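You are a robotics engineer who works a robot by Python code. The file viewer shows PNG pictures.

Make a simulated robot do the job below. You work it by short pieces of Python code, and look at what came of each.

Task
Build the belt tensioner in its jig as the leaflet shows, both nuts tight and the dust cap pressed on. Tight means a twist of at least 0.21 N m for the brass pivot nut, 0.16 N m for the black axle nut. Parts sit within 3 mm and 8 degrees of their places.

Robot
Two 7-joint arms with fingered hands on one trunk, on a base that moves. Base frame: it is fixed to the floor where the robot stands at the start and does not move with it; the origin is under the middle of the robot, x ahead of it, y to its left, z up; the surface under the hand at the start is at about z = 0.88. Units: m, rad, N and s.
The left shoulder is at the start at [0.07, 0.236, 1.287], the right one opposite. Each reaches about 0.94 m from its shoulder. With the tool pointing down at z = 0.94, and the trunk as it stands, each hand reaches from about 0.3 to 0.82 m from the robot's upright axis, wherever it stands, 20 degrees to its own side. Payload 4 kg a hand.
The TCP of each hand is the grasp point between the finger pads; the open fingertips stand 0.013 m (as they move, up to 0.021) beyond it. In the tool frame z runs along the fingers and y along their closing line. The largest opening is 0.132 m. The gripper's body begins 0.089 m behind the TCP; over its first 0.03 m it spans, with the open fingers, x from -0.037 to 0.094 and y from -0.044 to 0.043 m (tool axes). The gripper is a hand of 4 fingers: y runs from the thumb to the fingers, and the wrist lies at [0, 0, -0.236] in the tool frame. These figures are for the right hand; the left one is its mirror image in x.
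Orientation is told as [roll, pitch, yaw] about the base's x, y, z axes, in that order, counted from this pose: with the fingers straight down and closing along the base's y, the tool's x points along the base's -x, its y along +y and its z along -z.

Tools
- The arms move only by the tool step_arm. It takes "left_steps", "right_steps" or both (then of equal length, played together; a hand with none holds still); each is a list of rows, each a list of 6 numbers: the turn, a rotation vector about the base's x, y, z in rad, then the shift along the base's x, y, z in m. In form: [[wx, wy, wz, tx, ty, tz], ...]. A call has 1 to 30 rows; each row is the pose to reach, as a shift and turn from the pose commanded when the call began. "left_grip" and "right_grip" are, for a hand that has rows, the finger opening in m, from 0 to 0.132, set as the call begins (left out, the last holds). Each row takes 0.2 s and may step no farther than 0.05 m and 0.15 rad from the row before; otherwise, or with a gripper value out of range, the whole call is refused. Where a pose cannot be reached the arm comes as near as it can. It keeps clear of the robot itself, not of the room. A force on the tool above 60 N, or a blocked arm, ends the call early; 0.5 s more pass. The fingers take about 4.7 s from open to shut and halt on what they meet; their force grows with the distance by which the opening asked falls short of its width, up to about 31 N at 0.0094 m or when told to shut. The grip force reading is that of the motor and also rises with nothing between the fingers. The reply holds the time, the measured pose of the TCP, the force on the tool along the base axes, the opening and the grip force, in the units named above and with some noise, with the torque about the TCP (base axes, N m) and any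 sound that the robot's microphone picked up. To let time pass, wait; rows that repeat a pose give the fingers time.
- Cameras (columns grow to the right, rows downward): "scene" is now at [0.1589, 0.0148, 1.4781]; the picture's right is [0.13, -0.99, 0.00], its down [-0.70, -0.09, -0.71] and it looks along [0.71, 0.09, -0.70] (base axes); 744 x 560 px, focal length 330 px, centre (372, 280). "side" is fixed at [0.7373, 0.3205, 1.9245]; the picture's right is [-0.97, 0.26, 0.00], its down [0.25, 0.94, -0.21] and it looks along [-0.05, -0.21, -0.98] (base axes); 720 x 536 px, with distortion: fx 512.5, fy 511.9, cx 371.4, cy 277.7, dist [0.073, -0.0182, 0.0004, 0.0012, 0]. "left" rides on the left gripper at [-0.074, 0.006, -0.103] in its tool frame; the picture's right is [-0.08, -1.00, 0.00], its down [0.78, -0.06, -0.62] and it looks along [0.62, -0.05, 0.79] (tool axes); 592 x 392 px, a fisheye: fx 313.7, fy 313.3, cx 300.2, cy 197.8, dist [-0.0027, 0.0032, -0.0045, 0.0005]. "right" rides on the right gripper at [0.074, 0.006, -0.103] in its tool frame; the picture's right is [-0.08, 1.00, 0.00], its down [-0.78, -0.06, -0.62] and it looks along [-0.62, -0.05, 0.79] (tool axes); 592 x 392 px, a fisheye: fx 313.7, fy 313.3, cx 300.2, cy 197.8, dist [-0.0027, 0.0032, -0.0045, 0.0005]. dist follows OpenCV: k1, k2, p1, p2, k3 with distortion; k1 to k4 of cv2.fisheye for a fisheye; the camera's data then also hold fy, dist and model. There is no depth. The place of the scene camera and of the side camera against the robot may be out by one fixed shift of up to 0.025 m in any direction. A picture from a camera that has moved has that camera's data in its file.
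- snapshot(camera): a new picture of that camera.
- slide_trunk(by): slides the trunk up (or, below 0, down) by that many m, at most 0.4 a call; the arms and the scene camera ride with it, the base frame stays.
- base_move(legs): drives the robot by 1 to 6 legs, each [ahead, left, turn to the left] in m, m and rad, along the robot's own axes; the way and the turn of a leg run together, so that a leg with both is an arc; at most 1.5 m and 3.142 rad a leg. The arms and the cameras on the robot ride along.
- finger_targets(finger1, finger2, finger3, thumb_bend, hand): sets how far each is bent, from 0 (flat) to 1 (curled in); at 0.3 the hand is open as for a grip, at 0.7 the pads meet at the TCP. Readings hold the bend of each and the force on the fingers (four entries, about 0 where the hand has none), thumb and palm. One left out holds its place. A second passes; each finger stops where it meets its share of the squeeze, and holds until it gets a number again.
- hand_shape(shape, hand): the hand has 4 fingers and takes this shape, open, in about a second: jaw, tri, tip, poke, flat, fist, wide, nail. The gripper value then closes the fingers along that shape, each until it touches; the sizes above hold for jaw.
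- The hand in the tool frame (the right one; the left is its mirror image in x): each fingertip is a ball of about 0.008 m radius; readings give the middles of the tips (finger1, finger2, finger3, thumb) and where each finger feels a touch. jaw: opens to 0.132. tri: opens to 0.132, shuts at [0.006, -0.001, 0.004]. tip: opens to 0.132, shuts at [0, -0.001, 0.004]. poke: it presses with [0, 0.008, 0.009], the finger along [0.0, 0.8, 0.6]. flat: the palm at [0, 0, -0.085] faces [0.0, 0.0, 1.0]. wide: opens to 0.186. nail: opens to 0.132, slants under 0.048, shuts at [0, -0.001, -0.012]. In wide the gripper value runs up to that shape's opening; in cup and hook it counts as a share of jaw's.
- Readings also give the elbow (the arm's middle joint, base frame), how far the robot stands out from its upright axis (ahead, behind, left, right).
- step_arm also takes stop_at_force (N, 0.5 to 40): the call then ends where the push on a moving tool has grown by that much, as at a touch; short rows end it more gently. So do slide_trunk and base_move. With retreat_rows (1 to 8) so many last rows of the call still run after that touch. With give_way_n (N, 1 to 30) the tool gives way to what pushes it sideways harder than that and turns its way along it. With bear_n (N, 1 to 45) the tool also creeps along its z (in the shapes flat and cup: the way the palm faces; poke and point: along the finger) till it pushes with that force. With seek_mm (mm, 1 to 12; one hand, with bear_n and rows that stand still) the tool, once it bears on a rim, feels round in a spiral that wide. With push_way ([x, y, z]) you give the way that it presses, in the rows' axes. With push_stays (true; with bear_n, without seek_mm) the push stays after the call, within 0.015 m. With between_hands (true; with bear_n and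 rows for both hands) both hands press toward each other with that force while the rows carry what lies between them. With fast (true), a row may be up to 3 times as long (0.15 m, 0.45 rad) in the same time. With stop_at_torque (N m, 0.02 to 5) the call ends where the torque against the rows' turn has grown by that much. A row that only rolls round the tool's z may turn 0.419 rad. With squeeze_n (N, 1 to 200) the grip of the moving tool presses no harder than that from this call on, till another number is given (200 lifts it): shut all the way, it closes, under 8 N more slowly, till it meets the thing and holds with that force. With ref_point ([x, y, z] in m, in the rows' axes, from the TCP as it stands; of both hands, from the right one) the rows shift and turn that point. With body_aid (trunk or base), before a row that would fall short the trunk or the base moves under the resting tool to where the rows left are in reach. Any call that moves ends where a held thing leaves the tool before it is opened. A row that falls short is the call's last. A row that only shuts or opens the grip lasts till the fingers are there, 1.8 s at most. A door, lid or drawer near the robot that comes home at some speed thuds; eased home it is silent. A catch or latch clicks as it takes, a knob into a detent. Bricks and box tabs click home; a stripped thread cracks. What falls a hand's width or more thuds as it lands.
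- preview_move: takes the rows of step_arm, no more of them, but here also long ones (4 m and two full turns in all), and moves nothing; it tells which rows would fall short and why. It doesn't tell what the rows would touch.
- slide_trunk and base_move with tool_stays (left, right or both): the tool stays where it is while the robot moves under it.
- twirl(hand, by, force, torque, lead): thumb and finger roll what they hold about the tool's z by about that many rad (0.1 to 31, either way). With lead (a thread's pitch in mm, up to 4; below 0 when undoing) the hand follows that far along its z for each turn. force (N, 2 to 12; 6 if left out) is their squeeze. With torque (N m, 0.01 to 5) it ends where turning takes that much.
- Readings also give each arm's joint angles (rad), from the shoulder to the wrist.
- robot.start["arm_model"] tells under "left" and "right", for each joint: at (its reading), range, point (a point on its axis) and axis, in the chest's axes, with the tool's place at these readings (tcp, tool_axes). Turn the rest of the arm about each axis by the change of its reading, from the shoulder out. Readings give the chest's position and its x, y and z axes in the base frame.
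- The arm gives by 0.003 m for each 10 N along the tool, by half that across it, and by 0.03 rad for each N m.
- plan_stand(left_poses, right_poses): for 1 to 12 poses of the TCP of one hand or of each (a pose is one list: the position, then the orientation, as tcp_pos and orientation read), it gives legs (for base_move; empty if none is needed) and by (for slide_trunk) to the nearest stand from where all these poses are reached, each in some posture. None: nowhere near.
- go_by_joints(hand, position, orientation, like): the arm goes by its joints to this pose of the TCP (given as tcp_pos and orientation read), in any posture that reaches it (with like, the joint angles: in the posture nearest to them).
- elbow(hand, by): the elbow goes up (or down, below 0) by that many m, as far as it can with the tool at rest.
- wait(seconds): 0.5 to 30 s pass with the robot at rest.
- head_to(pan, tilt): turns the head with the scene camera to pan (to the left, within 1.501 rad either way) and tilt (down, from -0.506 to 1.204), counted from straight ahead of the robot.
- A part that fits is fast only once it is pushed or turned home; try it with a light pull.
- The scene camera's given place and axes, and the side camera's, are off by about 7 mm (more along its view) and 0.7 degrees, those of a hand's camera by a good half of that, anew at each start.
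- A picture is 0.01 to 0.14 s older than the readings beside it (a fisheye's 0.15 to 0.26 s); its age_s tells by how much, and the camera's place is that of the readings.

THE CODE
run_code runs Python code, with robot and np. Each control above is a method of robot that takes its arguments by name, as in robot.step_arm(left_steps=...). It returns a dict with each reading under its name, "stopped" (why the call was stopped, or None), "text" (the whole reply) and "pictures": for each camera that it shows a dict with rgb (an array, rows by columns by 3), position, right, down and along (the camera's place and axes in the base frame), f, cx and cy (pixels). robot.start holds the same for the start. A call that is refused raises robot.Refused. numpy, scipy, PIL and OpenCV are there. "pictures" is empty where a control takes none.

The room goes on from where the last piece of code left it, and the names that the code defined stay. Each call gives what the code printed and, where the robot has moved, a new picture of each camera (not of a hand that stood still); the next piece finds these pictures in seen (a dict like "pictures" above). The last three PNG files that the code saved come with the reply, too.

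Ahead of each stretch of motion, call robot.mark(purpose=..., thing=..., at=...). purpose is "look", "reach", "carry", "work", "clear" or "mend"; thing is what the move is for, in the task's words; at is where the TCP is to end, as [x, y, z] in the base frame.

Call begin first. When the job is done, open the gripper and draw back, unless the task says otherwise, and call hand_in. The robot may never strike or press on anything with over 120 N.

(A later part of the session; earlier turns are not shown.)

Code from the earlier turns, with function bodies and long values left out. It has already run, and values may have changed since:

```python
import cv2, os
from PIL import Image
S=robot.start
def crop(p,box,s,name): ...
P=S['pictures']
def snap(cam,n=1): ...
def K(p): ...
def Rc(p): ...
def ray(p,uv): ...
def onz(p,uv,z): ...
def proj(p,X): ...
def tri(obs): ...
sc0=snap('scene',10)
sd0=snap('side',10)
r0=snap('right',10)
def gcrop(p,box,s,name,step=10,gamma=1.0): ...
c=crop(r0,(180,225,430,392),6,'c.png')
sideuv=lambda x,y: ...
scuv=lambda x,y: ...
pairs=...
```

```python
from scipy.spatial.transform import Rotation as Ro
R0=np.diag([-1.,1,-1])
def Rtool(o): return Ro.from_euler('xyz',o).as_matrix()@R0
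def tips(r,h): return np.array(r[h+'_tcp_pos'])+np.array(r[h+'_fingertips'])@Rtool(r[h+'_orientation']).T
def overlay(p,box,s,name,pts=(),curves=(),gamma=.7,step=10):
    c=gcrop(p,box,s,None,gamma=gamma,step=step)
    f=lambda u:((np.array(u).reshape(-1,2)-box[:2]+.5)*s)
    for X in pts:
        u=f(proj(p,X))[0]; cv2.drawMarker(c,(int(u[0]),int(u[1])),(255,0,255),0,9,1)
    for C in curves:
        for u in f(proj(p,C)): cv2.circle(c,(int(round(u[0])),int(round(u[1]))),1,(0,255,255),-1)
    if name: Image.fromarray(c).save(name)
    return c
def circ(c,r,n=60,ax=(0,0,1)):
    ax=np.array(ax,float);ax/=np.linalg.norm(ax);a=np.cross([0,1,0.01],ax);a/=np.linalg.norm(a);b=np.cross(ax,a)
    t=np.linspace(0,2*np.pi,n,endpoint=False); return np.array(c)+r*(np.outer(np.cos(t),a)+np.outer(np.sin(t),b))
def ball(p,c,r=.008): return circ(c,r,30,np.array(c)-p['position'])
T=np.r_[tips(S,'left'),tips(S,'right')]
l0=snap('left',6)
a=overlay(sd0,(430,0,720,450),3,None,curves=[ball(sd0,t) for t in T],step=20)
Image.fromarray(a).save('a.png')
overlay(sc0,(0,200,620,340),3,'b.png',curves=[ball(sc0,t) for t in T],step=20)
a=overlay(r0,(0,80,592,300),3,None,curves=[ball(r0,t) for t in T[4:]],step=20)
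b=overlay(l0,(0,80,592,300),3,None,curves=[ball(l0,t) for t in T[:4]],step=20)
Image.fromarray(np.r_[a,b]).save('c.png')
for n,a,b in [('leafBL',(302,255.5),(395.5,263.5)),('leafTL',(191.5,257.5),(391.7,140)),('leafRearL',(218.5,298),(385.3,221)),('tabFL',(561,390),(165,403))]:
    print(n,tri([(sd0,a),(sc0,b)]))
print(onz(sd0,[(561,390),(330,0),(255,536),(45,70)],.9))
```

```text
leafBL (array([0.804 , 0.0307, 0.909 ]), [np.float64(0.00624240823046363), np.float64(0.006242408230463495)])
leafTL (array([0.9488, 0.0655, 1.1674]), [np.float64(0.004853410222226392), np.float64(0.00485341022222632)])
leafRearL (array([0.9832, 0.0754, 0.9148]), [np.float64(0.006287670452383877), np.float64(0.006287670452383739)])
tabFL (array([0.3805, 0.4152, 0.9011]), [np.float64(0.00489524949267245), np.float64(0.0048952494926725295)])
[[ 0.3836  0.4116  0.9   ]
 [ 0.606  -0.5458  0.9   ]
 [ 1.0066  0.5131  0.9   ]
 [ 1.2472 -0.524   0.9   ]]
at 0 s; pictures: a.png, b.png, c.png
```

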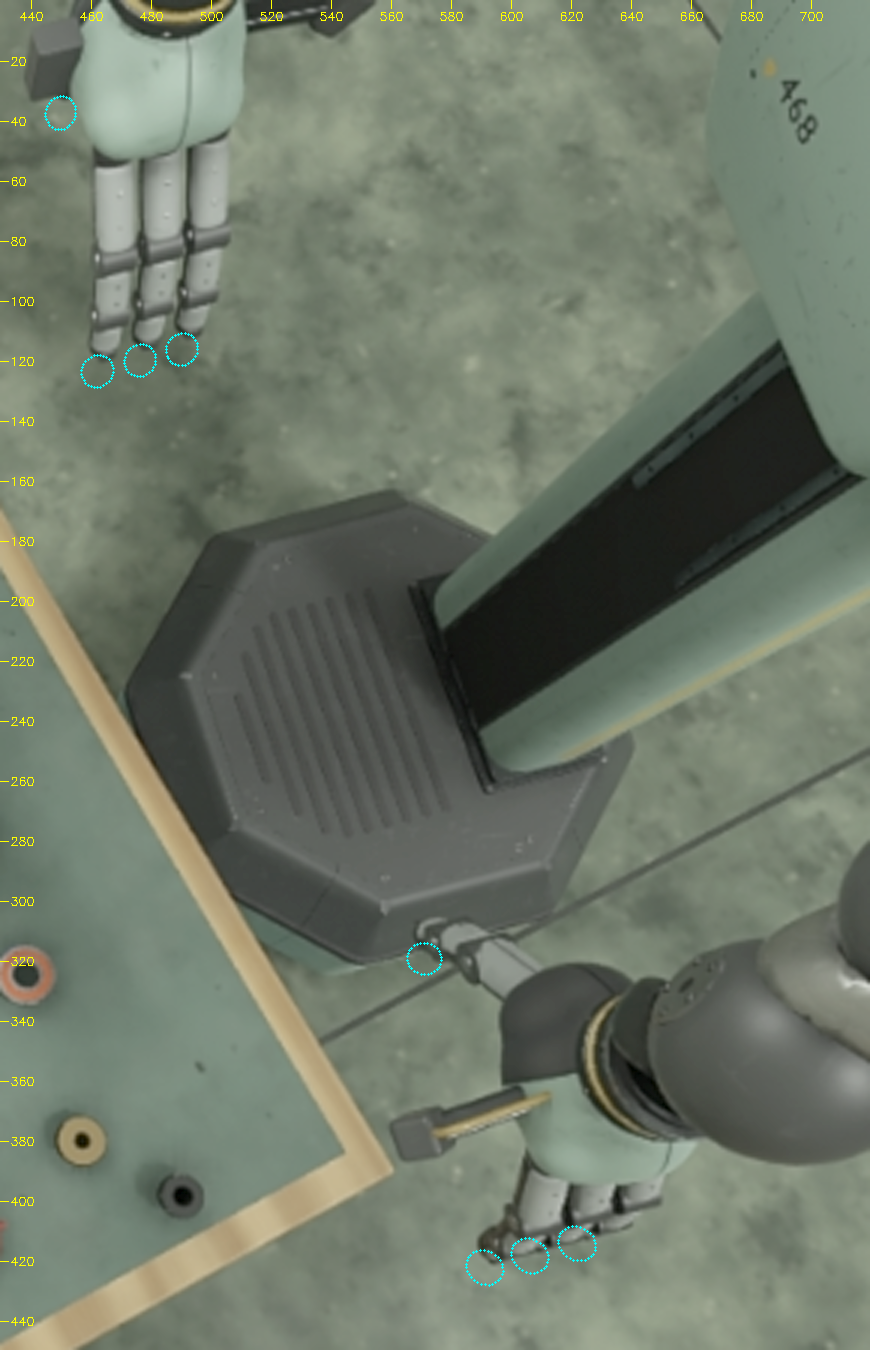

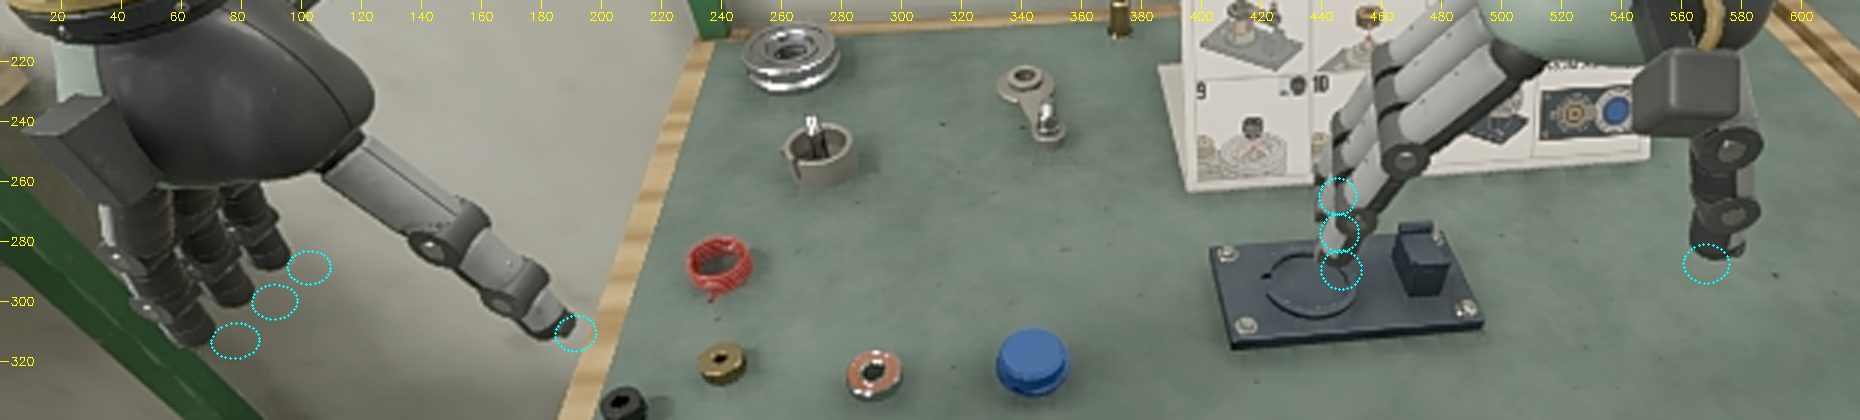

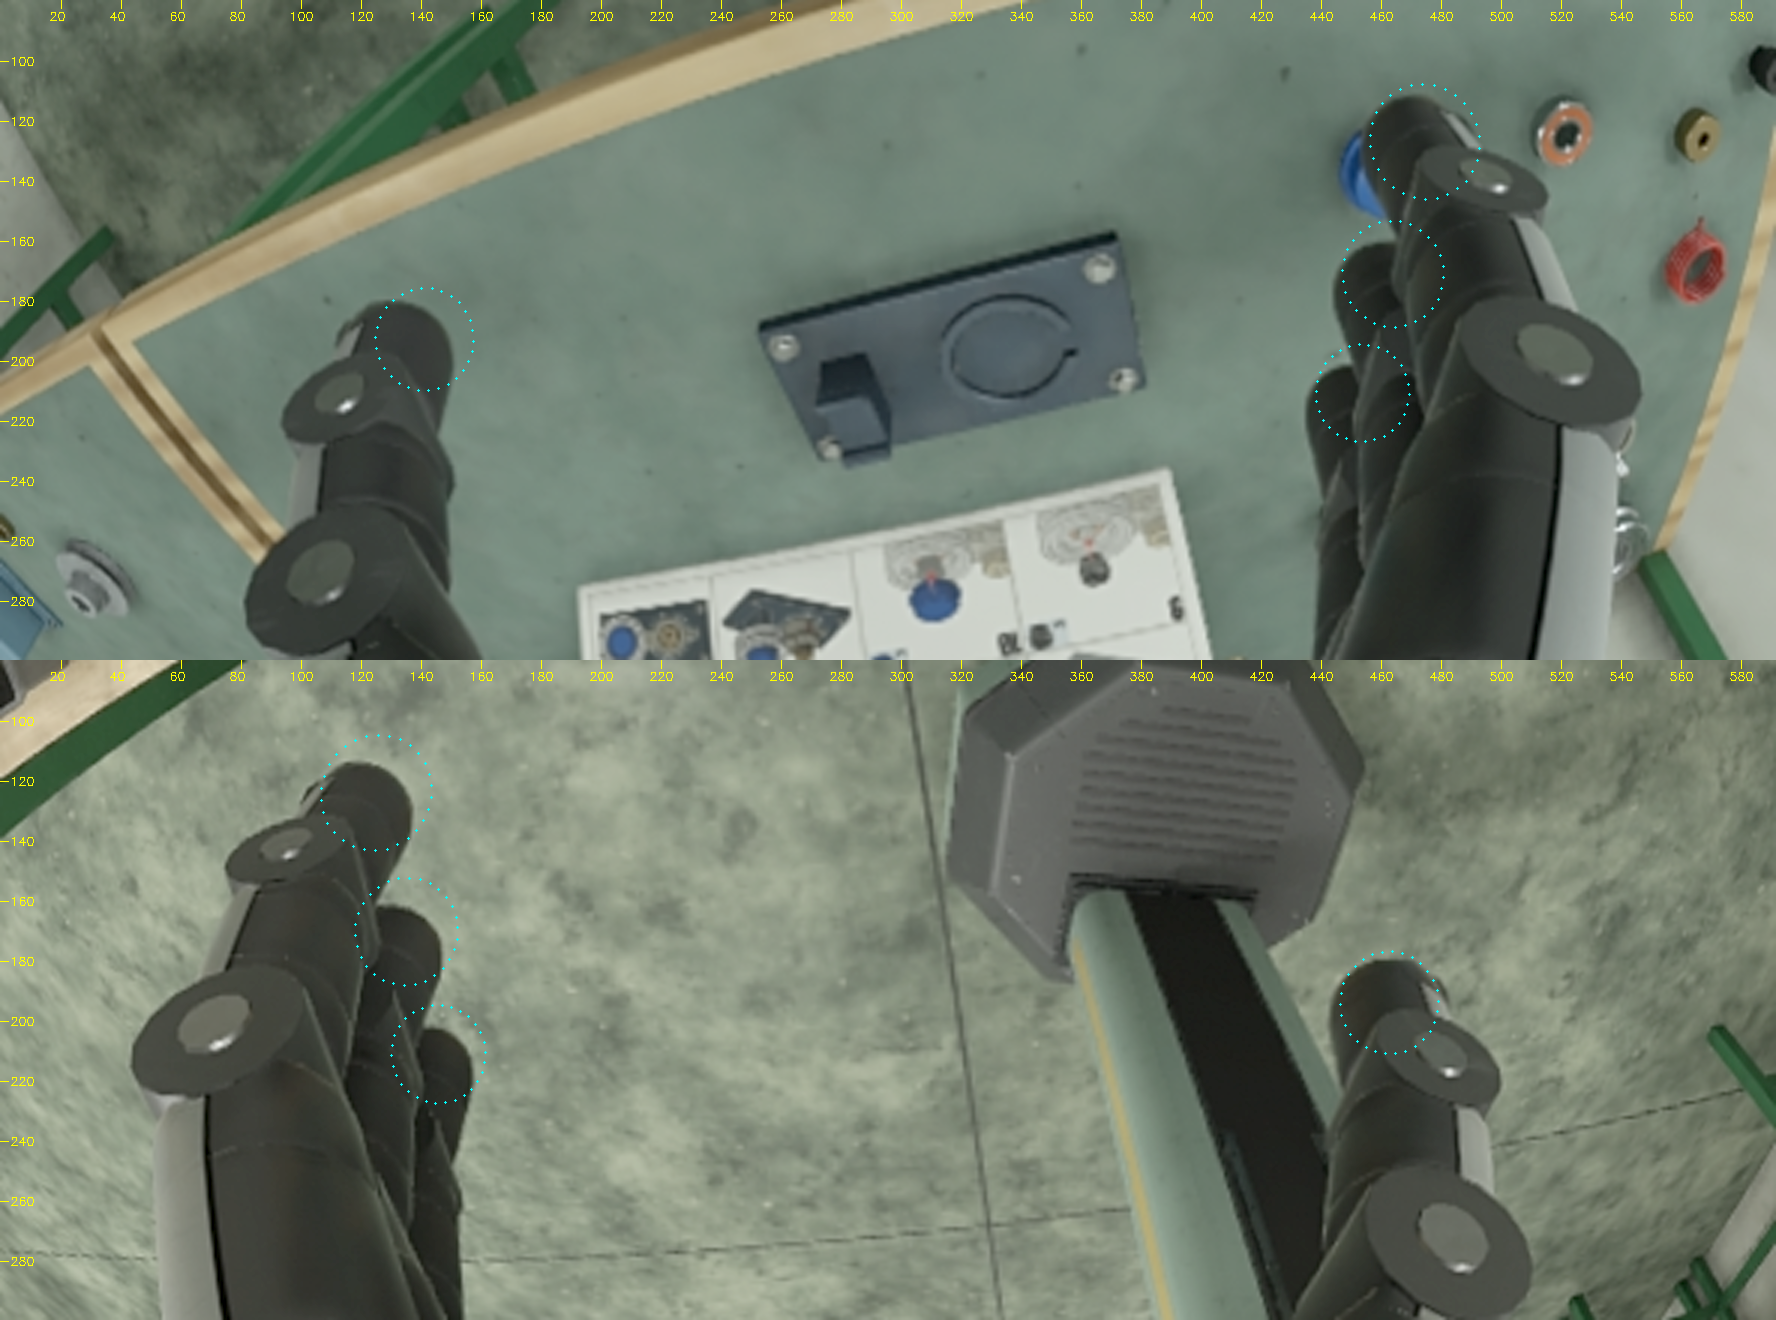

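```python
from scipy.optimize import least_squares
AM=S['arm_model']
def fk(h,q):
    m=AM[h];R=np.eye(3);t=np.zeros(3);pts=[]
    for i in range(7):
        a=np.array(m['axis'][i]);a=a/np.linalg.norm(a);p=np.array(m['point'][i])
        pts.append(R@p+t)
        Ri=Ro.from_rotvec(a*(q[i]-m['at'][i])).as_matrix()
        t=R@(p-Ri@p)+t;R=R@Ri
    return R@np.array(m['tcp'])+t,R@np.array(m['tool_axes']).T,np.array(pts)
print(fk('left',S['left_joint angles'])); print(fk('left',np.zeros(7)))
for i in range(3):
    p=robot.snapshot(camera='left'); print(p.keys(),p['pictures']['left']['position'],p['pictures']['left']['along'])
print(onz(sc0,[(281,493),(552,461)],0))
parts={'hous':(.796,.34),'spring':(.663,.38),'bush':(1.044,.11),'arm':(.92,.18),'brass':(.57,.34),'bear':(.575,.228),'pulley':(.933,.42),'black':(.52,.387),'cap':(.597,.117),'ring':(.697,-.085),'cradle':(.716,-.168)}
for yaw in (0,1.5,3.0):
    r=robot.plan_stand(left_poses=[[x,y,.92,0,0,yaw] for x,y in parts.values()]); print(r['text'])
```

```text
(array([ 0.4083,  0.3676, -0.1456]), array([[-1.    ,  0.0007,  0.0053],
       [ 0.0007,  1.    ,  0.0005],
       [-0.0053,  0.0005, -1.    ]]), array([[0.0663, 0.1611, 0.0006],
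       [0.0663, 0.2344, 0.0007],
       [0.0792, 0.3093, 0.072 ],
       [0.1401, 0.4783, 0.2388],
       [0.371 , 0.34  , 0.1547],
       [0.407 , 0.3675, 0.0907],
       [0.4074, 0.3676, 0.0357]]))
(array([ 0.0689,  0.2351, -0.9417]), array([[ 0.0001,  1.    ,  0.003 ],
       [ 1.    , -0.0001,  0.0008],
       [ 0.0008,  0.003 , -1.    ]]), array([[ 0.0663,  0.1611,  0.0006],
       [ 0.0663,  0.2344,  0.0007],
       [ 0.0666,  0.2345, -0.1035],
       [ 0.0986,  0.2347, -0.3466],
       [ 0.0681,  0.2349, -0.6269],
       [ 0.0683,  0.2349, -0.7054],
       [ 0.0685,  0.2349, -0.7604]]))
dict_keys(['stopped', 'text', 'taken', 'pictures']) [0.4888 0.3762 1.2409] [-0.6142 -0.0498 -0.7876]
dict_keys(['stopped', 'text', 'taken', 'pictures']) [0.4888 0.3762 1.2409] [-0.6142 -0.0498 -0.7876]
dict_keys(['stopped', 'text', 'taken', 'pictures']) [0.4888 0.3762 1.2409] [-0.6142 -0.0498 -0.7876]
[[ 0.4424  0.4043  0.    ]
 [ 0.6944 -0.6603  0.    ]]
legs: [[0.3, 0.0, 0.0], [0.0, 0.0, -0.262]]
by: 0.1
legs: [[0.375, -0.075, 0.0]]
by: 0.1
legs: [[0.375, -0.075, 0.0]]
by: 0.1
at 0 s; pictures: scene, side
```

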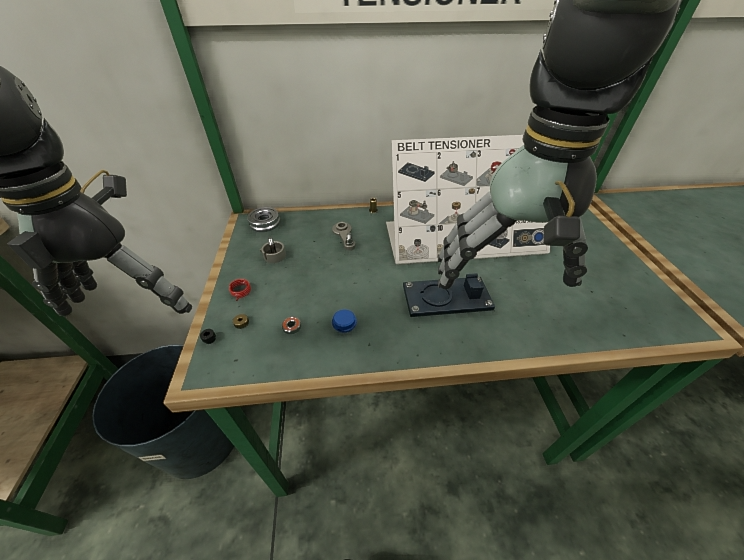

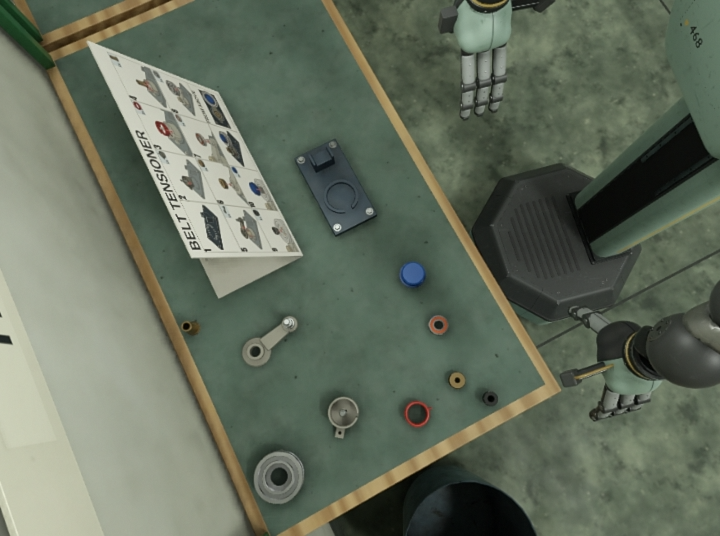

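```python
def Rz(a): return Ro.from_rotvec([0,0,a]).as_matrix()
AX={h:[np.array(a)/np.linalg.norm(a) for a in AM[h]['axis']] for h in AM}
def rod(a,t):
    k=np.array([[0,-a[2],a[1]],[a[2],0,-a[0]],[-a[1],a[0],0]]);return np.eye(3)+np.sin(t)*k+(1-np.cos(t))*k@k
def fkj(h,q):
    m=AM[h];R=np.eye(3);t=np.zeros(3);pts=[];axs=[]
    for i in range(7):
        a=AX[h][i];p=np.array(m['point'][i]);pts.append(R@p+t);axs.append(R@a)
        Ri=rod(a,q[i]-m['at'][i]);t=R@(p-Ri@p)+t;R=R@Ri
    P=R@np.array(m['tcp'])+t;pts=np.array(pts);axs=np.array(axs)
    return P,R@np.array(m['tool_axes']).T,pts,np.r_[np.cross(axs,P-pts).T,axs.T]
def ik(h,P,R,q0,it=80):
    rg=np.array(AM[h]['range']);q=np.array(q0,float);mid=rg.mean(1);hw=(rg[:,1]-rg[:,0])/2
    for i in range(it):
        p,r,pts,J=fkj(h,q);e=np.r_[P-p,Ro.from_matrix(R@r.T).as_rotvec()]
        W=np.diag(np.clip(1-((q-mid)/hw)**8,.02,1));Jp=W@J.T@np.linalg.inv(J@W@J.T+1e-5*np.eye(6))
        g=-((q-mid)/hw)**7*.15*(i<it-10)
        d=Jp@e+(np.eye(7)-Jp@J)@g;d*=min(1,.3/np.abs(d).max());q=np.clip(q+d,rg[:,0],rg[:,1])
    return q,np.linalg.norm(e[:3])+.2*np.linalg.norm(e[3:]),np.min(np.minimum(q-rg[:,0],rg[:,1]-q)),pts
for st in [(.30,-.06,0,0),(.32,-.10,0,0),(.32,-.10,0,0.08)]:
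    print(st)
    C=np.array([st[0],st[1],1.287+st[3]])
    for k,(x,y) in parts.items():
        q0=np.array(S['left_joint angles']);q0[6]=0
        q,e,m,pts=ik('left',Rz(-st[2])@(np.array([x,y,.91])-C),Rz(2.2-st[2])@R0,q0)
        print('  ',k,q.round(2),round(e,3),round(m,2),(pts[3]+C).round(2))
```

```text
(0.3, -0.06, 0, 0)
   hous [-0.95  2.36  0.34  1.79 -0.75  0.27 -0.1 ] 0.0 0.2 [0.59 0.41 1.41]
   spring [-0.54  2.01  0.01  2.13 -0.9   0.04 -0.24] 0.0 0.38 [0.47 0.49 1.4 ]
   bush [-1.15  2.57  0.64  0.98 -0.78  0.66  0.09] 0.369 0.0 [0.65 0.35 1.39]
   arm [-1.15  2.57  0.74  1.39 -0.91  0.4   0.04] 0.131 0.0 [0.65 0.35 1.39]
   brass [-0.13  1.89 -0.39  2.44 -0.99 -0.16 -0.17] 0.0 0.08 [0.41 0.51 1.38]
   bear [-1.06  2.04  0.63  2.51 -1.11 -0.26  0.36] 0.038 0.0 [0.53 0.48 1.35]
   pulley [-1.15  2.57  0.21  1.07 -0.52  0.75 -0.17] 0.066 0.0 [0.65 0.36 1.38]
   black [ 0.41  1.99 -1.03  2.44 -0.9  -0.15 -0.42] 0.0 0.07 [0.33 0.5  1.4 ]
   cap [-1.15  2.57  0.79  2.51 -0.95 -0.21  0.81] 0.015 0.0 [0.65 0.34 1.39]
   ring [-1.15  2.57  1.13  2.07 -1.06  0.02  0.94] 0.285 0.0 [0.65 0.34 1.4 ]
   cradle [-1.15  2.57  1.18  1.96 -1.07  0.05  1.  ] 0.396 0.0 [0.65 0.34 1.4 ]
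(0.32, -0.1, 0, 0)
   hous [-0.89  2.28  0.25  1.79 -0.75  0.27 -0.19] 0.0 0.27 [0.58 0.39 1.41]
   spring [-0.31  1.95 -0.24  2.1  -0.91  0.05 -0.38] 0.0 0.41 [0.45 0.46 1.39]
   bush [-1.15  2.57  0.63  1.01 -0.8   0.64  0.03] 0.312 0.0 [0.67 0.31 1.39]
   arm [-1.15  2.57  0.67  1.45 -0.88  0.39  0.01] 0.07 0.0 [0.67 0.31 1.39]
   brass [ 0.2   1.95 -0.78  2.4  -0.91 -0.13 -0.34] 0.0 0.11 [0.39 0.47 1.4 ]
   bear [-0.94  1.75  0.55  2.51 -1.26 -0.27  0.16] 0.044 0.0 [0.47 0.47 1.31]
   pulley [-1.15  2.57  0.09  1.09 -0.39  0.77 -0.15] 0.039 0.0 [0.67 0.32 1.38]
   black [ 0.51  2.08 -1.21  2.37 -0.82 -0.09 -0.59] 0.0 0.14 [0.33 0.45 1.42]
   cap [-1.14  2.43  0.7   2.51 -0.97 -0.27  0.7 ] 0.049 0.0 [0.65 0.35 1.38]
   ring [-1.15  2.57  1.09  2.16 -1.05 -0.01  0.93] 0.232 0.0 [0.67 0.3  1.4 ]
   cradle [-1.15  2.57  1.16  2.04 -1.07  0.03  1.  ] 0.342 0.0 [0.67 0.3  1.4 ]
(0.32, -0.1, 0, 0.08)
   hous [-1.1   2.43  0.13  1.7  -0.44  0.24 -0.09] 0.0 0.05 [0.64 0.36 1.46]
   spring [-0.76  1.91  0.01  1.98 -0.76 -0.05 -0.42] 0.0 0.39 [0.49 0.46 1.43]
   bush [-1.15  2.57  0.55  1.03 -0.62  0.58  0.13] 0.377 0.0 [0.67 0.31 1.47]
   arm [-1.15  2.57  0.54  1.41 -0.65  0.35  0.09] 0.17 0.0 [0.67 0.31 1.47]
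   brass [-0.11  1.78 -0.68  2.26 -0.8  -0.28 -0.43] 0.0 0.26 [0.42 0.48 1.42]
   bear [-1.05  2.25  0.08  2.42 -0.53 -0.44  0.08] 0.0 0.09 [0.59 0.4  1.45]
   pulley [-1.15  2.57  0.04  1.04 -0.19  0.71 -0.02] 0.178 0.0 [0.67 0.32 1.46]
   black [ 0.17  1.91 -1.14  2.24 -0.59 -0.22 -0.63] 0.0 0.28 [0.38 0.47 1.46]
   cap [-1.15  2.57  0.45  2.43 -0.65 -0.44  0.59] 0.085 0.0 [0.67 0.31 1.46]
   ring [-1.15  2.57  0.94  2.11 -0.91 -0.16  0.89] 0.311 0.0 [0.67 0.3  1.48]
   cradle [-1.15  2.57  1.03  2.02 -0.95 -0.11  0.98] 0.412 0.0 [0.67 0.3  1.48]
at 0 s; pictures: none, as the robot has not moved
```

```python
for st in [(.30,-.06,0,0.),(.32,-.10,0,0.06),(.30,-.04,-.2,0.06)]:
    print(st)
    C=np.array([st[0],st[1],1.287+st[3]])
    for k,(x,y) in parts.items():
        s=''
        for h in ('left','right'):
            q0=np.array([2.0,.8,-1.85,1.86,-1.2,.5,0])
            q,e,m,pts=ik(h,Rz(-st[2])@(np.array([x,y,.91])-C),Rz((2.2 if h=='left' else 1.3)-st[2])@R0,q0)
            s+=f' | {q.round(2)} {e:.3f} {m:.2f} {(Rz(st[2])@pts[3]+C).round(2)}'
        print('  ',k,s)
```

```text
(0.3, -0.06, 0, 0.0)
   hous  | [ 1.75  1.07 -2.03  1.71 -1.26  0.04 -0.31] 0.000 0.20 [0.56 0.47 1.31] | [ 1.76 -0.4  -2.57  0.69 -0.26  0.99  1.05] 0.458 0.00 [ 0.68 -0.15  1.29]
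   spring  | [ 1.68  1.49 -1.91  2.09 -1.37 -0.1  -0.35] 0.000 0.10 [0.43 0.52 1.28] | [ 1.77 -0.4  -2.24  0.78 -0.97  0.65  0.66] 0.491 0.00 [ 0.67 -0.14  1.33]
   bush  | [ 1.53 -0.13 -2.57  0.27 -1.    1.01 -0.18] 0.070 0.00 [0.71 0.15 1.29] | [ 1.47 -0.4  -2.57  0.08 -0.27  1.45  0.54] 0.239 0.00 [ 0.69 -0.17  1.27]
   arm  | [ 1.69  0.5  -2.03  1.26 -1.21  0.22 -0.16] 0.000 0.25 [0.68 0.32 1.31] | [ 1.56 -0.4  -2.57  0.29 -0.66  1.16  0.41] 0.176 0.00 [ 0.68 -0.15  1.3 ]
   brass  | [ 0.87  1.67 -1.19  2.43 -1.31 -0.2  -0.19] 0.000 0.09 [0.37 0.52 1.3 ] | [ 1.42 -0.4  -1.71  0.85 -1.47 -0.06  0.47] 0.415 0.00 [ 0.67 -0.13  1.24]
   bear  | [ 1.53  1.26 -1.85  2.51 -1.41 -0.27  0.35] 0.032 0.00 [0.5  0.5  1.27] | [ 1.44 -0.4  -1.7   1.2  -1.47 -0.08  0.56] 0.188 0.00 [ 0.67 -0.13  1.25]
   pulley  | [ 1.62  0.67 -2.07  0.75 -1.27  0.37 -0.81] 0.000 0.20 [0.66 0.37 1.29] | [ 1.51 -0.4  -2.57  0.12 -0.03  1.32  1.23] 0.477 0.00 [ 0.69 -0.17  1.28]
   black  | [ 0.81  1.93 -1.3   2.44 -1.09 -0.17 -0.44] 0.000 0.08 [0.3  0.51 1.36] | [ 1.38 -0.4  -1.73  0.85 -1.47 -0.09  0.59] 0.506 0.00 [ 0.67 -0.13  1.23]
   cap  | [ 1.68  0.72 -2.    2.51 -1.29 -0.23  0.8 ] 0.000 0.01 [0.65 0.38 1.31] | [ 1.61 -0.37 -1.8   1.64 -1.32  0.02  0.7 ] 0.000 0.04 [ 0.68 -0.14  1.29]
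   ring  | [ 1.76  0.07 -1.99  1.89 -1.13  0.06  0.85] 0.000 0.34 [0.71 0.17 1.34] | [ 1.76  0.21 -2.01  2.   -1.14  0.02  0.45] 0.000 0.33 [ 0.71 -0.34  1.34]
   cradle  | [ 1.73 -0.15 -1.95  1.6  -1.16  0.15  0.81] 0.000 0.25 [0.7  0.09 1.33] | [ 1.76  0.46 -2.02  2.07 -1.17 -0.02  0.26] 0.000 0.30 [ 0.69 -0.43  1.33]
(0.32, -0.1, 0, 0.06)
   hous  | [ 1.49  1.15 -1.87  1.63 -1.21 -0.05 -0.47] 0.000 0.26 [0.55 0.44 1.33] | [ 1.45 -0.4  -2.57  0.35 -0.82  0.91  0.63] 0.483 0.00 [ 0.7  -0.19  1.32]
   spring  | [ 1.23  1.54 -1.65  1.98 -1.19 -0.17 -0.54] 0.000 0.28 [0.42 0.48 1.33] | [ 1.51 -0.4  -2.27  0.65 -1.11  0.48  0.6 ] 0.598 0.00 [ 0.7  -0.18  1.31]
   bush  | [ 1.4  -0.08 -2.57  0.19 -0.98  0.93 -0.27] 0.029 0.00 [0.73 0.12 1.3 ] | [ 1.4  -0.4  -2.57  0.06 -0.09  1.39  0.78] 0.285 0.00 [ 0.71 -0.21  1.31]
   arm  | [ 1.53  0.6  -1.95  1.26 -1.19  0.09 -0.26] 0.000 0.28 [0.69 0.31 1.33] | [ 1.44 -0.4  -2.57  0.24 -0.51  1.14  0.6 ] 0.236 0.00 [ 0.7  -0.2   1.32]
   brass  | [ 1.03  1.72 -1.61  2.28 -1.07 -0.3  -0.46] 0.000 0.23 [0.37 0.48 1.36] | [ 0.77 -0.4  -0.92  0.55 -1.47 -1.36  0.03] 0.533 0.00 [ 0.63 -0.17  1.16]
   bear  | [ 1.2   1.41 -1.76  2.45 -1.24 -0.46  0.03] 0.000 0.06 [0.46 0.47 1.31] | [ 1.17 -0.4  -1.71  0.97 -1.47 -0.32  0.44] 0.283 0.00 [ 0.67 -0.17  1.22]
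   pulley  | [ 1.45  0.68 -1.97  0.59 -1.22  0.33 -0.95] 0.000 0.25 [0.67 0.33 1.3 ] | [ 1.43 -0.4  -2.57  0.14  0.    1.24  1.32] 0.531 0.00 [ 0.71 -0.21  1.32]
   black  | [ 1.    1.92 -1.69  2.26 -0.93 -0.25 -0.69] 0.000 0.25 [0.31 0.47 1.39] | [ 0.24 -0.4  -1.32  0.84  0.16 -1.79 -1.6 ] 0.508 0.00 [ 0.47 -0.17  1.05]
   cap  | [ 1.48  0.88 -2.05  2.45 -1.24 -0.46  0.57] 0.000 0.06 [0.63 0.38 1.31] | [ 1.27 -0.4  -1.75  1.37 -1.47 -0.25  0.55] 0.046 0.00 [ 0.68 -0.17  1.25]
   ring  | [ 1.59  0.18 -2.01  1.94 -1.15 -0.14  0.79] 0.000 0.32 [0.73 0.17 1.34] | [ 1.59  0.09 -2.01  1.88 -1.15 -0.1   0.46] 0.000 0.32 [ 0.74 -0.34  1.34]
   cradle  | [ 1.58 -0.05 -1.98  1.69 -1.16 -0.04  0.79] 0.000 0.31 [0.73 0.09 1.34] | [ 1.58  0.34 -2.01  1.98 -1.16 -0.16  0.31] 0.000 0.31 [ 0.72 -0.42  1.34]
(0.3, -0.04, -0.2, 0.06)
   hous  | [ 1.4   1.36 -1.78  1.8  -1.21 -0.11 -0.32] 0.000 0.25 [0.58 0.48 1.32] | [ 1.55 -0.4  -2.57  0.57 -0.76  0.78  0.57] 0.570 0.00 [ 0.66 -0.2   1.33]
   spring  | [ 1.07  1.73 -1.6   2.14 -1.08 -0.21 -0.38] 0.000 0.37 [0.46 0.52 1.36] | [ 0.44 -0.4  -0.44  0.78 -1.23 -2.01 -0.69] 0.628 0.00 [ 0.55 -0.18  1.11]
   bush  | [ 1.46  0.15 -2.34  0.37 -1.1   0.67 -0.3 ] 0.000 0.22 [0.75 0.14 1.29] | [ 1.43 -0.4  -2.57  0.12 -0.02  1.33  0.78] 0.323 0.00 [ 0.66 -0.23  1.32]
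   arm  | [ 1.53  0.79 -1.93  1.41 -1.19  0.04 -0.11] 0.000 0.28 [0.72 0.35 1.33] | [ 1.4  -0.4  -2.57  0.22 -0.69  1.02  0.32] 0.320 0.00 [ 0.65 -0.2   1.31]
   brass  | [ 0.97  1.86 -1.7   2.42 -0.94 -0.38 -0.31] 0.000 0.09 [0.42 0.52 1.38] | [ 0.98 -0.4  -1.67  0.78 -1.47 -0.55  0.3 ] 0.495 0.00 [ 0.6  -0.17  1.18]
   bear  | [ 0.71  1.44 -1.33  2.51 -1.29 -0.55  0.27] 0.021 0.00 [0.53 0.5  1.3 ] | [ 1.16 -0.4  -1.75  1.11 -1.47 -0.32  0.37] 0.269 0.00 [ 0.63 -0.18  1.22]
   pulley  | [ 1.47  1.04 -1.88  1.   -1.2   0.17 -0.73] 0.000 0.26 [0.66 0.41 1.32] | [ 1.56 -0.34 -2.57  0.45  0.08  1.04  1.29] 0.624 0.00 [ 0.65 -0.2   1.28]
   black  | [ 0.94  2.07 -1.83  2.4  -0.76 -0.34 -0.6 ] 0.000 0.11 [0.36 0.51 1.42] | [ 0.1  -0.4  -1.39  0.95 -0.14 -1.81 -1.48] 0.443 0.00 [ 0.39 -0.13  1.04]
   cap  | [ 1.45  0.86 -2.05  2.49 -1.27 -0.5   0.83] 0.000 0.02 [0.7  0.37 1.3 ] | [ 1.27 -0.4  -1.76  1.43 -1.47 -0.25  0.41] 0.047 0.00 [ 0.64 -0.18  1.25]
   ring  | [ 1.59  0.24 -2.01  1.92 -1.15 -0.13  0.9 ] 0.000 0.31 [0.76 0.16 1.34] | [ 1.59  0.04 -2.    1.77 -1.15 -0.06  0.21] 0.000 0.32 [ 0.66 -0.34  1.34]
   cradle  | [ 1.58  0.02 -1.99  1.64 -1.15 -0.02  0.87] 0.000 0.31 [0.75 0.09 1.34] | [ 1.59  0.26 -2.    1.82 -1.15 -0.09  0.04] 0.000 0.31 [ 0.64 -0.41  1.34]
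at 0 s; pictures: none, as the robot has not moved
```

```python
print('col base',tri([(sd0,(573,196)),(l0,(417,160))]),tri([(sd0,(593,254)),(l0,(366,157))]))
print('base front',tri([(sd0,(472,229)),(l0,(431,69))]))
print('col top by plane x=-0.06')
for uv in [(393,330),(410,318),(440,312),(535,385),(591,362)]:
    d=ray(l0,uv)[0];o=l0['position']
    print(uv,[ (o+d*(x-o[0])/d[0]).round(3) for x in (-.06,.05,.15)])
for z in (1.0,1.1,1.2,1.3): print(onz(sd0,(666,40),z))
gcrop(l0,(300,150,592,392),4,'a.png',step=20,gamma=.7)
for st in [(.33,-.11,-.05,0.06),(.32,-.11,-.12,0.06)]:
    print(st)
    C=np.array([st[0],st[1],1.287+st[3]])
    for k,(x,y) in parts.items():
        s=''
        for z in (.91,1.0):
            q0=np.array([2.0,.8,-1.85,1.86,-1.2,.5,0])
            q,e,m,pts=ik('left',Rz(-st[2])@(np.array([x,y,z])-C),Rz(2.2-st[2])@R0,q0)
            s+=f' | {q.round(2)} {e:.3f} {m:.2f} {(Rz(st[2])@pts[3]+C).round(2)}'
        print('  ',k,s)
```

```text
col base (array([-0.1175, -0.1551,  0.18  ]), [np.float64(0.011951284984316675), np.float64(0.011951284984316796)]) (array([-0.1253,  0.0628,  0.1686]), [np.float64(0.005464936267779992), np.float64(0.00546493626778006)])
base front (array([ 0.2628, -0.1237,  0.1703]), [np.float64(0.0161886155087382), np.float64(0.016188615508738097)])
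col top by plane x=-0.06
(393, 330) [array([-0.06 ,  0.145,  0.953]), array([0.05 , 0.191, 1.01 ]), array([0.15 , 0.233, 1.063])]
(410, 318) [array([-0.06 ,  0.101,  0.926]), array([0.05 , 0.156, 0.989]), array([0.15 , 0.206, 1.046])]
(440, 312) [array([-0.06 ,  0.024,  0.915]), array([0.05 , 0.095, 0.98 ]), array([0.15 , 0.159, 1.04 ])]
(535, 385) [array([-0.06 , -0.168,  1.136]), array([ 0.05 , -0.059,  1.157]), array([0.15 , 0.04 , 1.176])]
(591, 362) [array([-0.06 , -0.399,  1.135]), array([ 0.05 , -0.244,  1.157]), array([ 0.15 , -0.102,  1.176])]
[-0.0016 -0.1928  1.    ]
[ 0.0783 -0.1373  1.1   ]
[ 0.1583 -0.0818  1.2   ]
[ 0.2382 -0.0263  1.3   ]
(0.33, -0.11, -0.05, 0.06)
   hous  | [ 1.45  1.28 -1.82  1.69 -1.21 -0.07 -0.49] 0.000 0.25 [0.55 0.44 1.33] | [ 1.93  1.3  -2.12  1.79 -1.35  0.05 -0.42] 0.000 0.11 [0.54 0.44 1.37]
   spring  | [ 1.13  1.66 -1.6   2.01 -1.13 -0.15 -0.58] 0.000 0.34 [0.43 0.47 1.35] | [ 0.31  1.88 -0.7   2.14 -1.11  0.06 -0.46] 0.000 0.36 [0.42 0.46 1.44]
   bush  | [ 1.46  0.08 -2.36  0.38 -1.09  0.67 -0.39] 0.000 0.21 [0.75 0.11 1.29] | [ 1.65  0.18 -2.2   0.58 -1.28  0.55 -0.44] 0.000 0.19 [0.76 0.14 1.36]
   arm  | [ 1.54  0.73 -1.93  1.37 -1.19  0.05 -0.24] 0.000 0.28 [0.7  0.32 1.33] | [ 1.8   0.75 -2.07  1.5  -1.24  0.19 -0.15] 0.000 0.22 [0.69 0.32 1.4 ]
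   brass  | [ 1.    1.84 -1.65  2.3  -0.98 -0.28 -0.53] 0.000 0.21 [0.37 0.47 1.38] | [ 0.71  2.03 -1.16  2.45 -1.06 -0.06 -0.41] 0.000 0.06 [0.35 0.45 1.45]
   bear  | [ 1.03  1.55 -1.64  2.49 -1.18 -0.48 -0.05] 0.000 0.03 [0.46 0.47 1.33] | [ 0.83  1.67 -1.06  2.51 -1.41 -0.17  0.12] 0.093 0.00 [0.43 0.47 1.37]
   pulley  | [ 1.46  0.84 -1.92  0.75 -1.21  0.26 -0.92] 0.000 0.26 [0.67 0.35 1.31] | [ 1.74  0.9  -2.12  0.92 -1.3   0.33 -0.86] 0.000 0.17 [0.66 0.36 1.37]
   black  | [ 0.98  2.02 -1.75  2.26 -0.85 -0.22 -0.76] 0.000 0.25 [0.32 0.45 1.41] | [ 0.87  2.21 -1.41  2.4  -0.99 -0.03 -0.67] 0.000 0.11 [0.29 0.42 1.47]
   cap  | [ 1.37  1.01 -1.96  2.51 -1.3  -0.51  0.55] 0.000 0.01 [0.62 0.39 1.29] | [ 1.6   1.07 -1.8   2.51 -1.47 -0.18  0.74] 0.106 0.00 [0.61 0.4  1.35]
   ring  | [ 1.59  0.26 -2.02  2.03 -1.16 -0.18  0.84] 0.000 0.31 [0.75 0.16 1.34] | [ 1.86  0.26 -2.    2.17 -1.13  0.04  0.96] 0.000 0.34 [0.74 0.17 1.43]
   cradle  | [ 1.59  0.03 -2.    1.79 -1.15 -0.07  0.85] 0.000 0.32 [0.75 0.09 1.34] | [ 1.85  0.04 -1.97  1.92 -1.12  0.13  0.97] 0.000 0.35 [0.74 0.09 1.43]
(0.32, -0.11, -0.12, 0.06)
   hous  | [ 1.4   1.37 -1.77  1.7  -1.21 -0.08 -0.5 ] 0.000 0.25 [0.55 0.43 1.33] | [ 1.97  1.4  -2.14  1.8  -1.39  0.03 -0.45] 0.000 0.08 [0.54 0.44 1.37]
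   spring  | [ 1.08  1.74 -1.6   2.01 -1.08 -0.13 -0.59] 0.000 0.39 [0.43 0.46 1.36] | [ 0.48  1.94 -0.91  2.14 -1.07  0.07 -0.48] 0.000 0.37 [0.42 0.45 1.45]
   bush  | [ 1.46  0.2  -2.2   0.4  -1.17  0.54 -0.47] 0.000 0.30 [0.76 0.12 1.29] | [ 1.66  0.31 -2.16  0.66 -1.28  0.49 -0.42] 0.000 0.19 [0.76 0.15 1.36]
   arm  | [ 1.53  0.83 -1.92  1.4  -1.19  0.04 -0.24] 0.000 0.28 [0.7  0.32 1.33] | [ 1.81  0.84 -2.07  1.52 -1.26  0.18 -0.16] 0.000 0.21 [0.69 0.32 1.39]
   brass  | [ 0.99  1.92 -1.7   2.3  -0.92 -0.27 -0.55] 0.000 0.22 [0.38 0.46 1.39] | [ 0.8   2.11 -1.28  2.44 -1.03 -0.06 -0.44] 0.000 0.07 [0.35 0.44 1.46]
   bear  | [ 0.99  1.64 -1.64  2.49 -1.11 -0.48 -0.09] 0.000 0.02 [0.46 0.46 1.34] | [ 1.32  1.77 -1.54  2.51 -1.43 -0.17  0.09] 0.095 0.00 [0.42 0.46 1.36]
   pulley  | [ 1.45  0.94 -1.91  0.77 -1.21  0.25 -0.93] 0.000 0.26 [0.67 0.35 1.31] | [ 1.75  0.99 -2.12  0.93 -1.31  0.31 -0.87] 0.000 0.16 [0.66 0.36 1.37]
   black  | [ 0.97  2.09 -1.8   2.25 -0.79 -0.2  -0.78] 0.000 0.26 [0.33 0.44 1.42] | [ 0.91  2.28 -1.5   2.39 -0.97 -0.02 -0.71] 0.000 0.12 [0.29 0.41 1.47]
   cap  | [ 1.23  1.13 -1.81  2.51 -1.36 -0.53  0.53] 0.004 0.00 [0.61 0.39 1.28] | [ 1.62  1.18 -1.82  2.51 -1.47 -0.18  0.72] 0.117 0.00 [0.61 0.4  1.35]
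   ring  | [ 1.58  0.34 -2.02  2.06 -1.16 -0.19  0.85] 0.000 0.30 [0.76 0.16 1.34] | [ 1.85  0.35 -2.01  2.2  -1.14  0.03  0.97] 0.000 0.31 [0.75 0.17 1.43]
   cradle  | [ 1.59  0.11 -2.    1.82 -1.15 -0.08  0.87] 0.000 0.32 [0.76 0.08 1.34] | [ 1.85  0.12 -1.98  1.96 -1.12  0.12  0.98] 0.000 0.35 [0.75 0.09 1.43]
at 0 s; pictures: a.png
```

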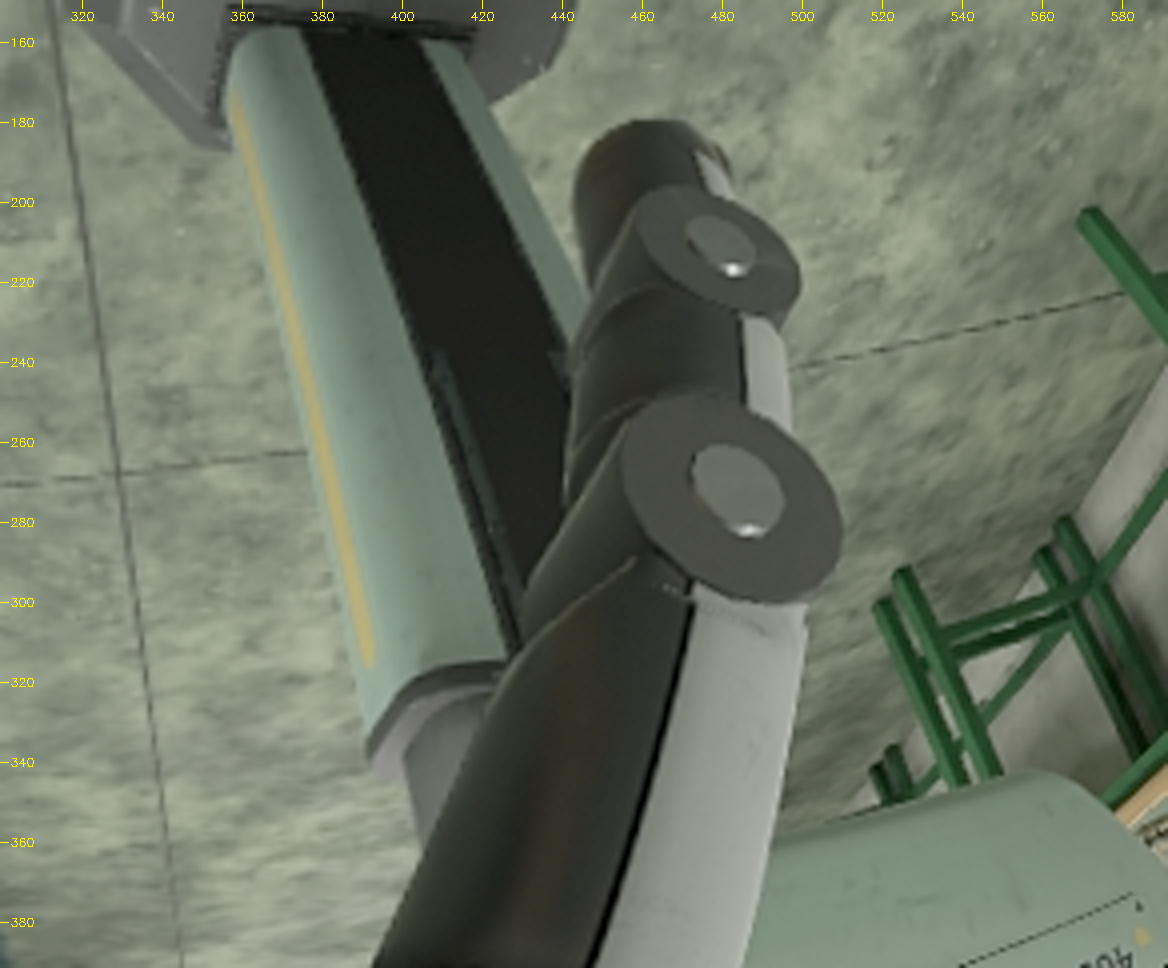

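```python
print('wall foot',onz(sc0,[(105,357),(140,354)],0))
def show(r,h='left'):
    print('t',r.get('time_s'),'stopped:',r['stopped'])
    for k in ('tcp_pos','orientation','contact_force','wrist_torque','finger_gap','gripper_force','finger forces','fingertips','joint angles'):
        print('  ',k,r.get(h+'_'+k))
    known=('left_','right_','time_s','stopped','text','pictures','trunk','robot x','stands','chest','head')
    base=('tcp_pos','orientation','contact_force','wrist_torque','finger_gap','gripper_force','finger forces','fingertips','joint angles','shape','bend','elbow')
    for k,v in r.items():
        if not k.startswith(known) or (k.startswith(h+'_') and k[len(h)+1:] not in base): print('  *',k,v)
robot.mark(purpose='reach',thing='spring housing of the tensioner',at=[0.725,0.27,1.24])
r=robot.slide_trunk(by=0.10)
r=robot.base_move(legs=[[0.31,-0.10,0]])
print(r['text']); last=r
```

```text
wall foot [[0.9092 1.4986 0.    ]
 [0.9491 1.331  0.    ]]
time_s: 4.8
left_tcp_pos: [0.7257, 0.2717, 1.237]
left_orientation: [-0.002, 0.002, 0.002]
left_contact_force: [-0.1, 0.1, -0.2]
left_wrist_torque: [-0.01, 0.01, 0.0]
left_finger_gap: 0.1317
left_gripper_force: 0.1
left_shape: jaw
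left_bend: [0.3, 0.3, 0.3, 0.3]
left_finger forces: [0.1, 0.0, 0.0, 0.1, 0.0, 0.1]
left_fingertips: [[-0.0232, 0.0738, 0.0051], [-0.0005, 0.0737, 0.0048], [0.0233, 0.0738, 0.0047], [0.0004, -0.0763, 0.0034]]
left_joint angles: [-0.18, 2.339, 0.265, 2.157, -1.105, 0.614, -2.227]
left_elbow: [0.4515, 0.3839, 1.6218]
right_tcp_pos: [0.7832, -0.2113, 1.2905]
right_orientation: [-0.002, 0.004, 0.002]
right_contact_force: [0.1, -0.4, 0.3]
right_wrist_torque: [-0.04, 0.04, 0.0]
right_finger_gap: 0.1317
right_gripper_force: 0.1
right_shape: jaw
right_bend: [0.3, 0.3, 0.3, 0.3]
right_finger forces: [0.1, 0.0, 0.1, 0.0, 0.0, 0.1]
right_fingertips: [[0.0228, 0.0741, 0.0047], [0.0003, 0.0741, 0.0053], [-0.023, 0.0742, 0.005], [0.0004, -0.0749, 0.0044]]
right_joint angles: [2.3, 0.468, -1.843, 1.864, -1.464, 0.637, 1.34]
right_elbow: [0.6257, -0.4652, 1.5971]
trunk travel left (down, up): [-0.866, 0.074]
robot x, y, heading: [0.3126, -0.0996, -0.0]
stands out: [0.523, 0.288, 0.565, 0.434]
chest position: [0.3158, -0.0981, 1.3863]
chest axes: [[1.0, 0.0016, -0.0037], [-0.0016, 1.0, -0.0006], [0.0037, 0.0006, 1.0]]
head pan, tilt: [0.129, 0.775]
at 5 s; pictures: scene, right, left, side
```

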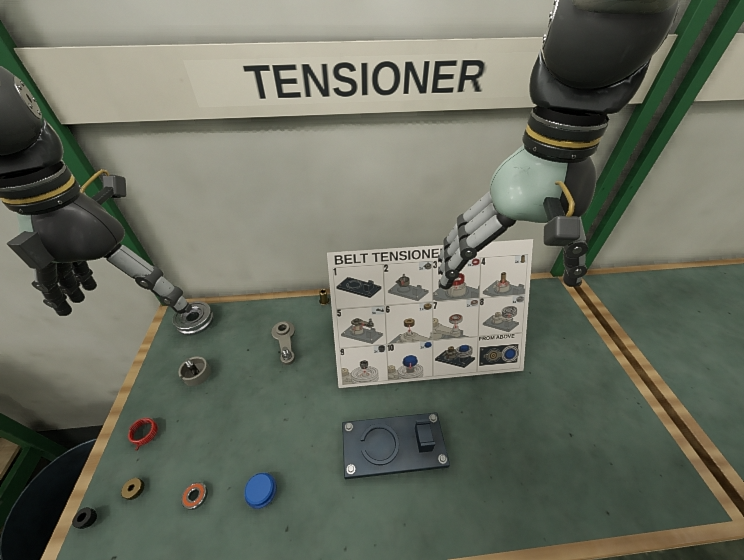

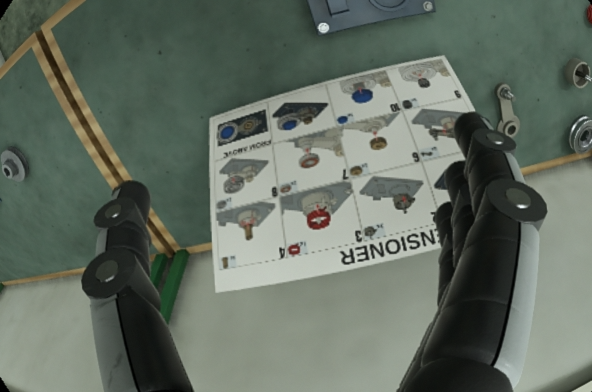

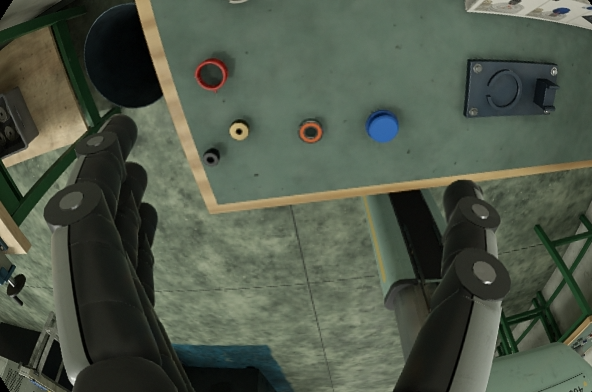

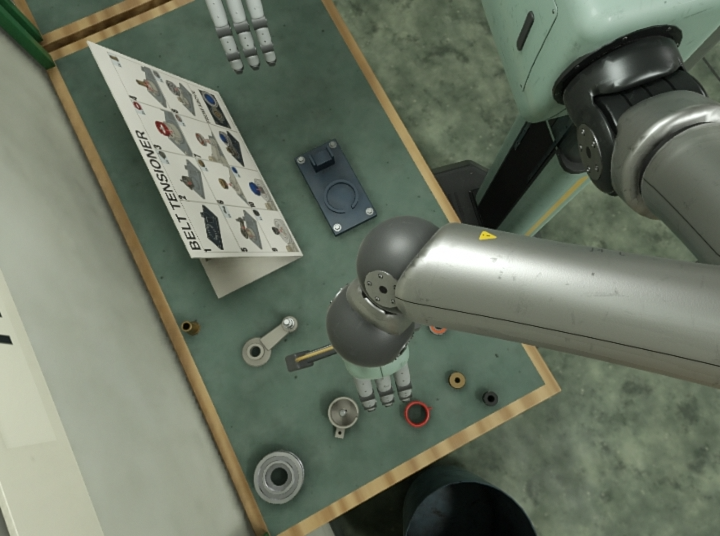

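```python
sc1=snap('scene',8); sd1=snap('side',6); r1=snap('right',10); l1=snap('left',8); S1=last
c=crop(r1,(205,50,480,290),6,'a.png'); Image.fromarray(c[::-1,::-1]).save('a.png')
gcrop(l1,(185,40,410,180),8,'b.png',gamma=.8)
crop(sc1,(325,235,540,395),7,'c.png');
```

```text
at 5 s; pictures: a.png, b.png, c.png
```

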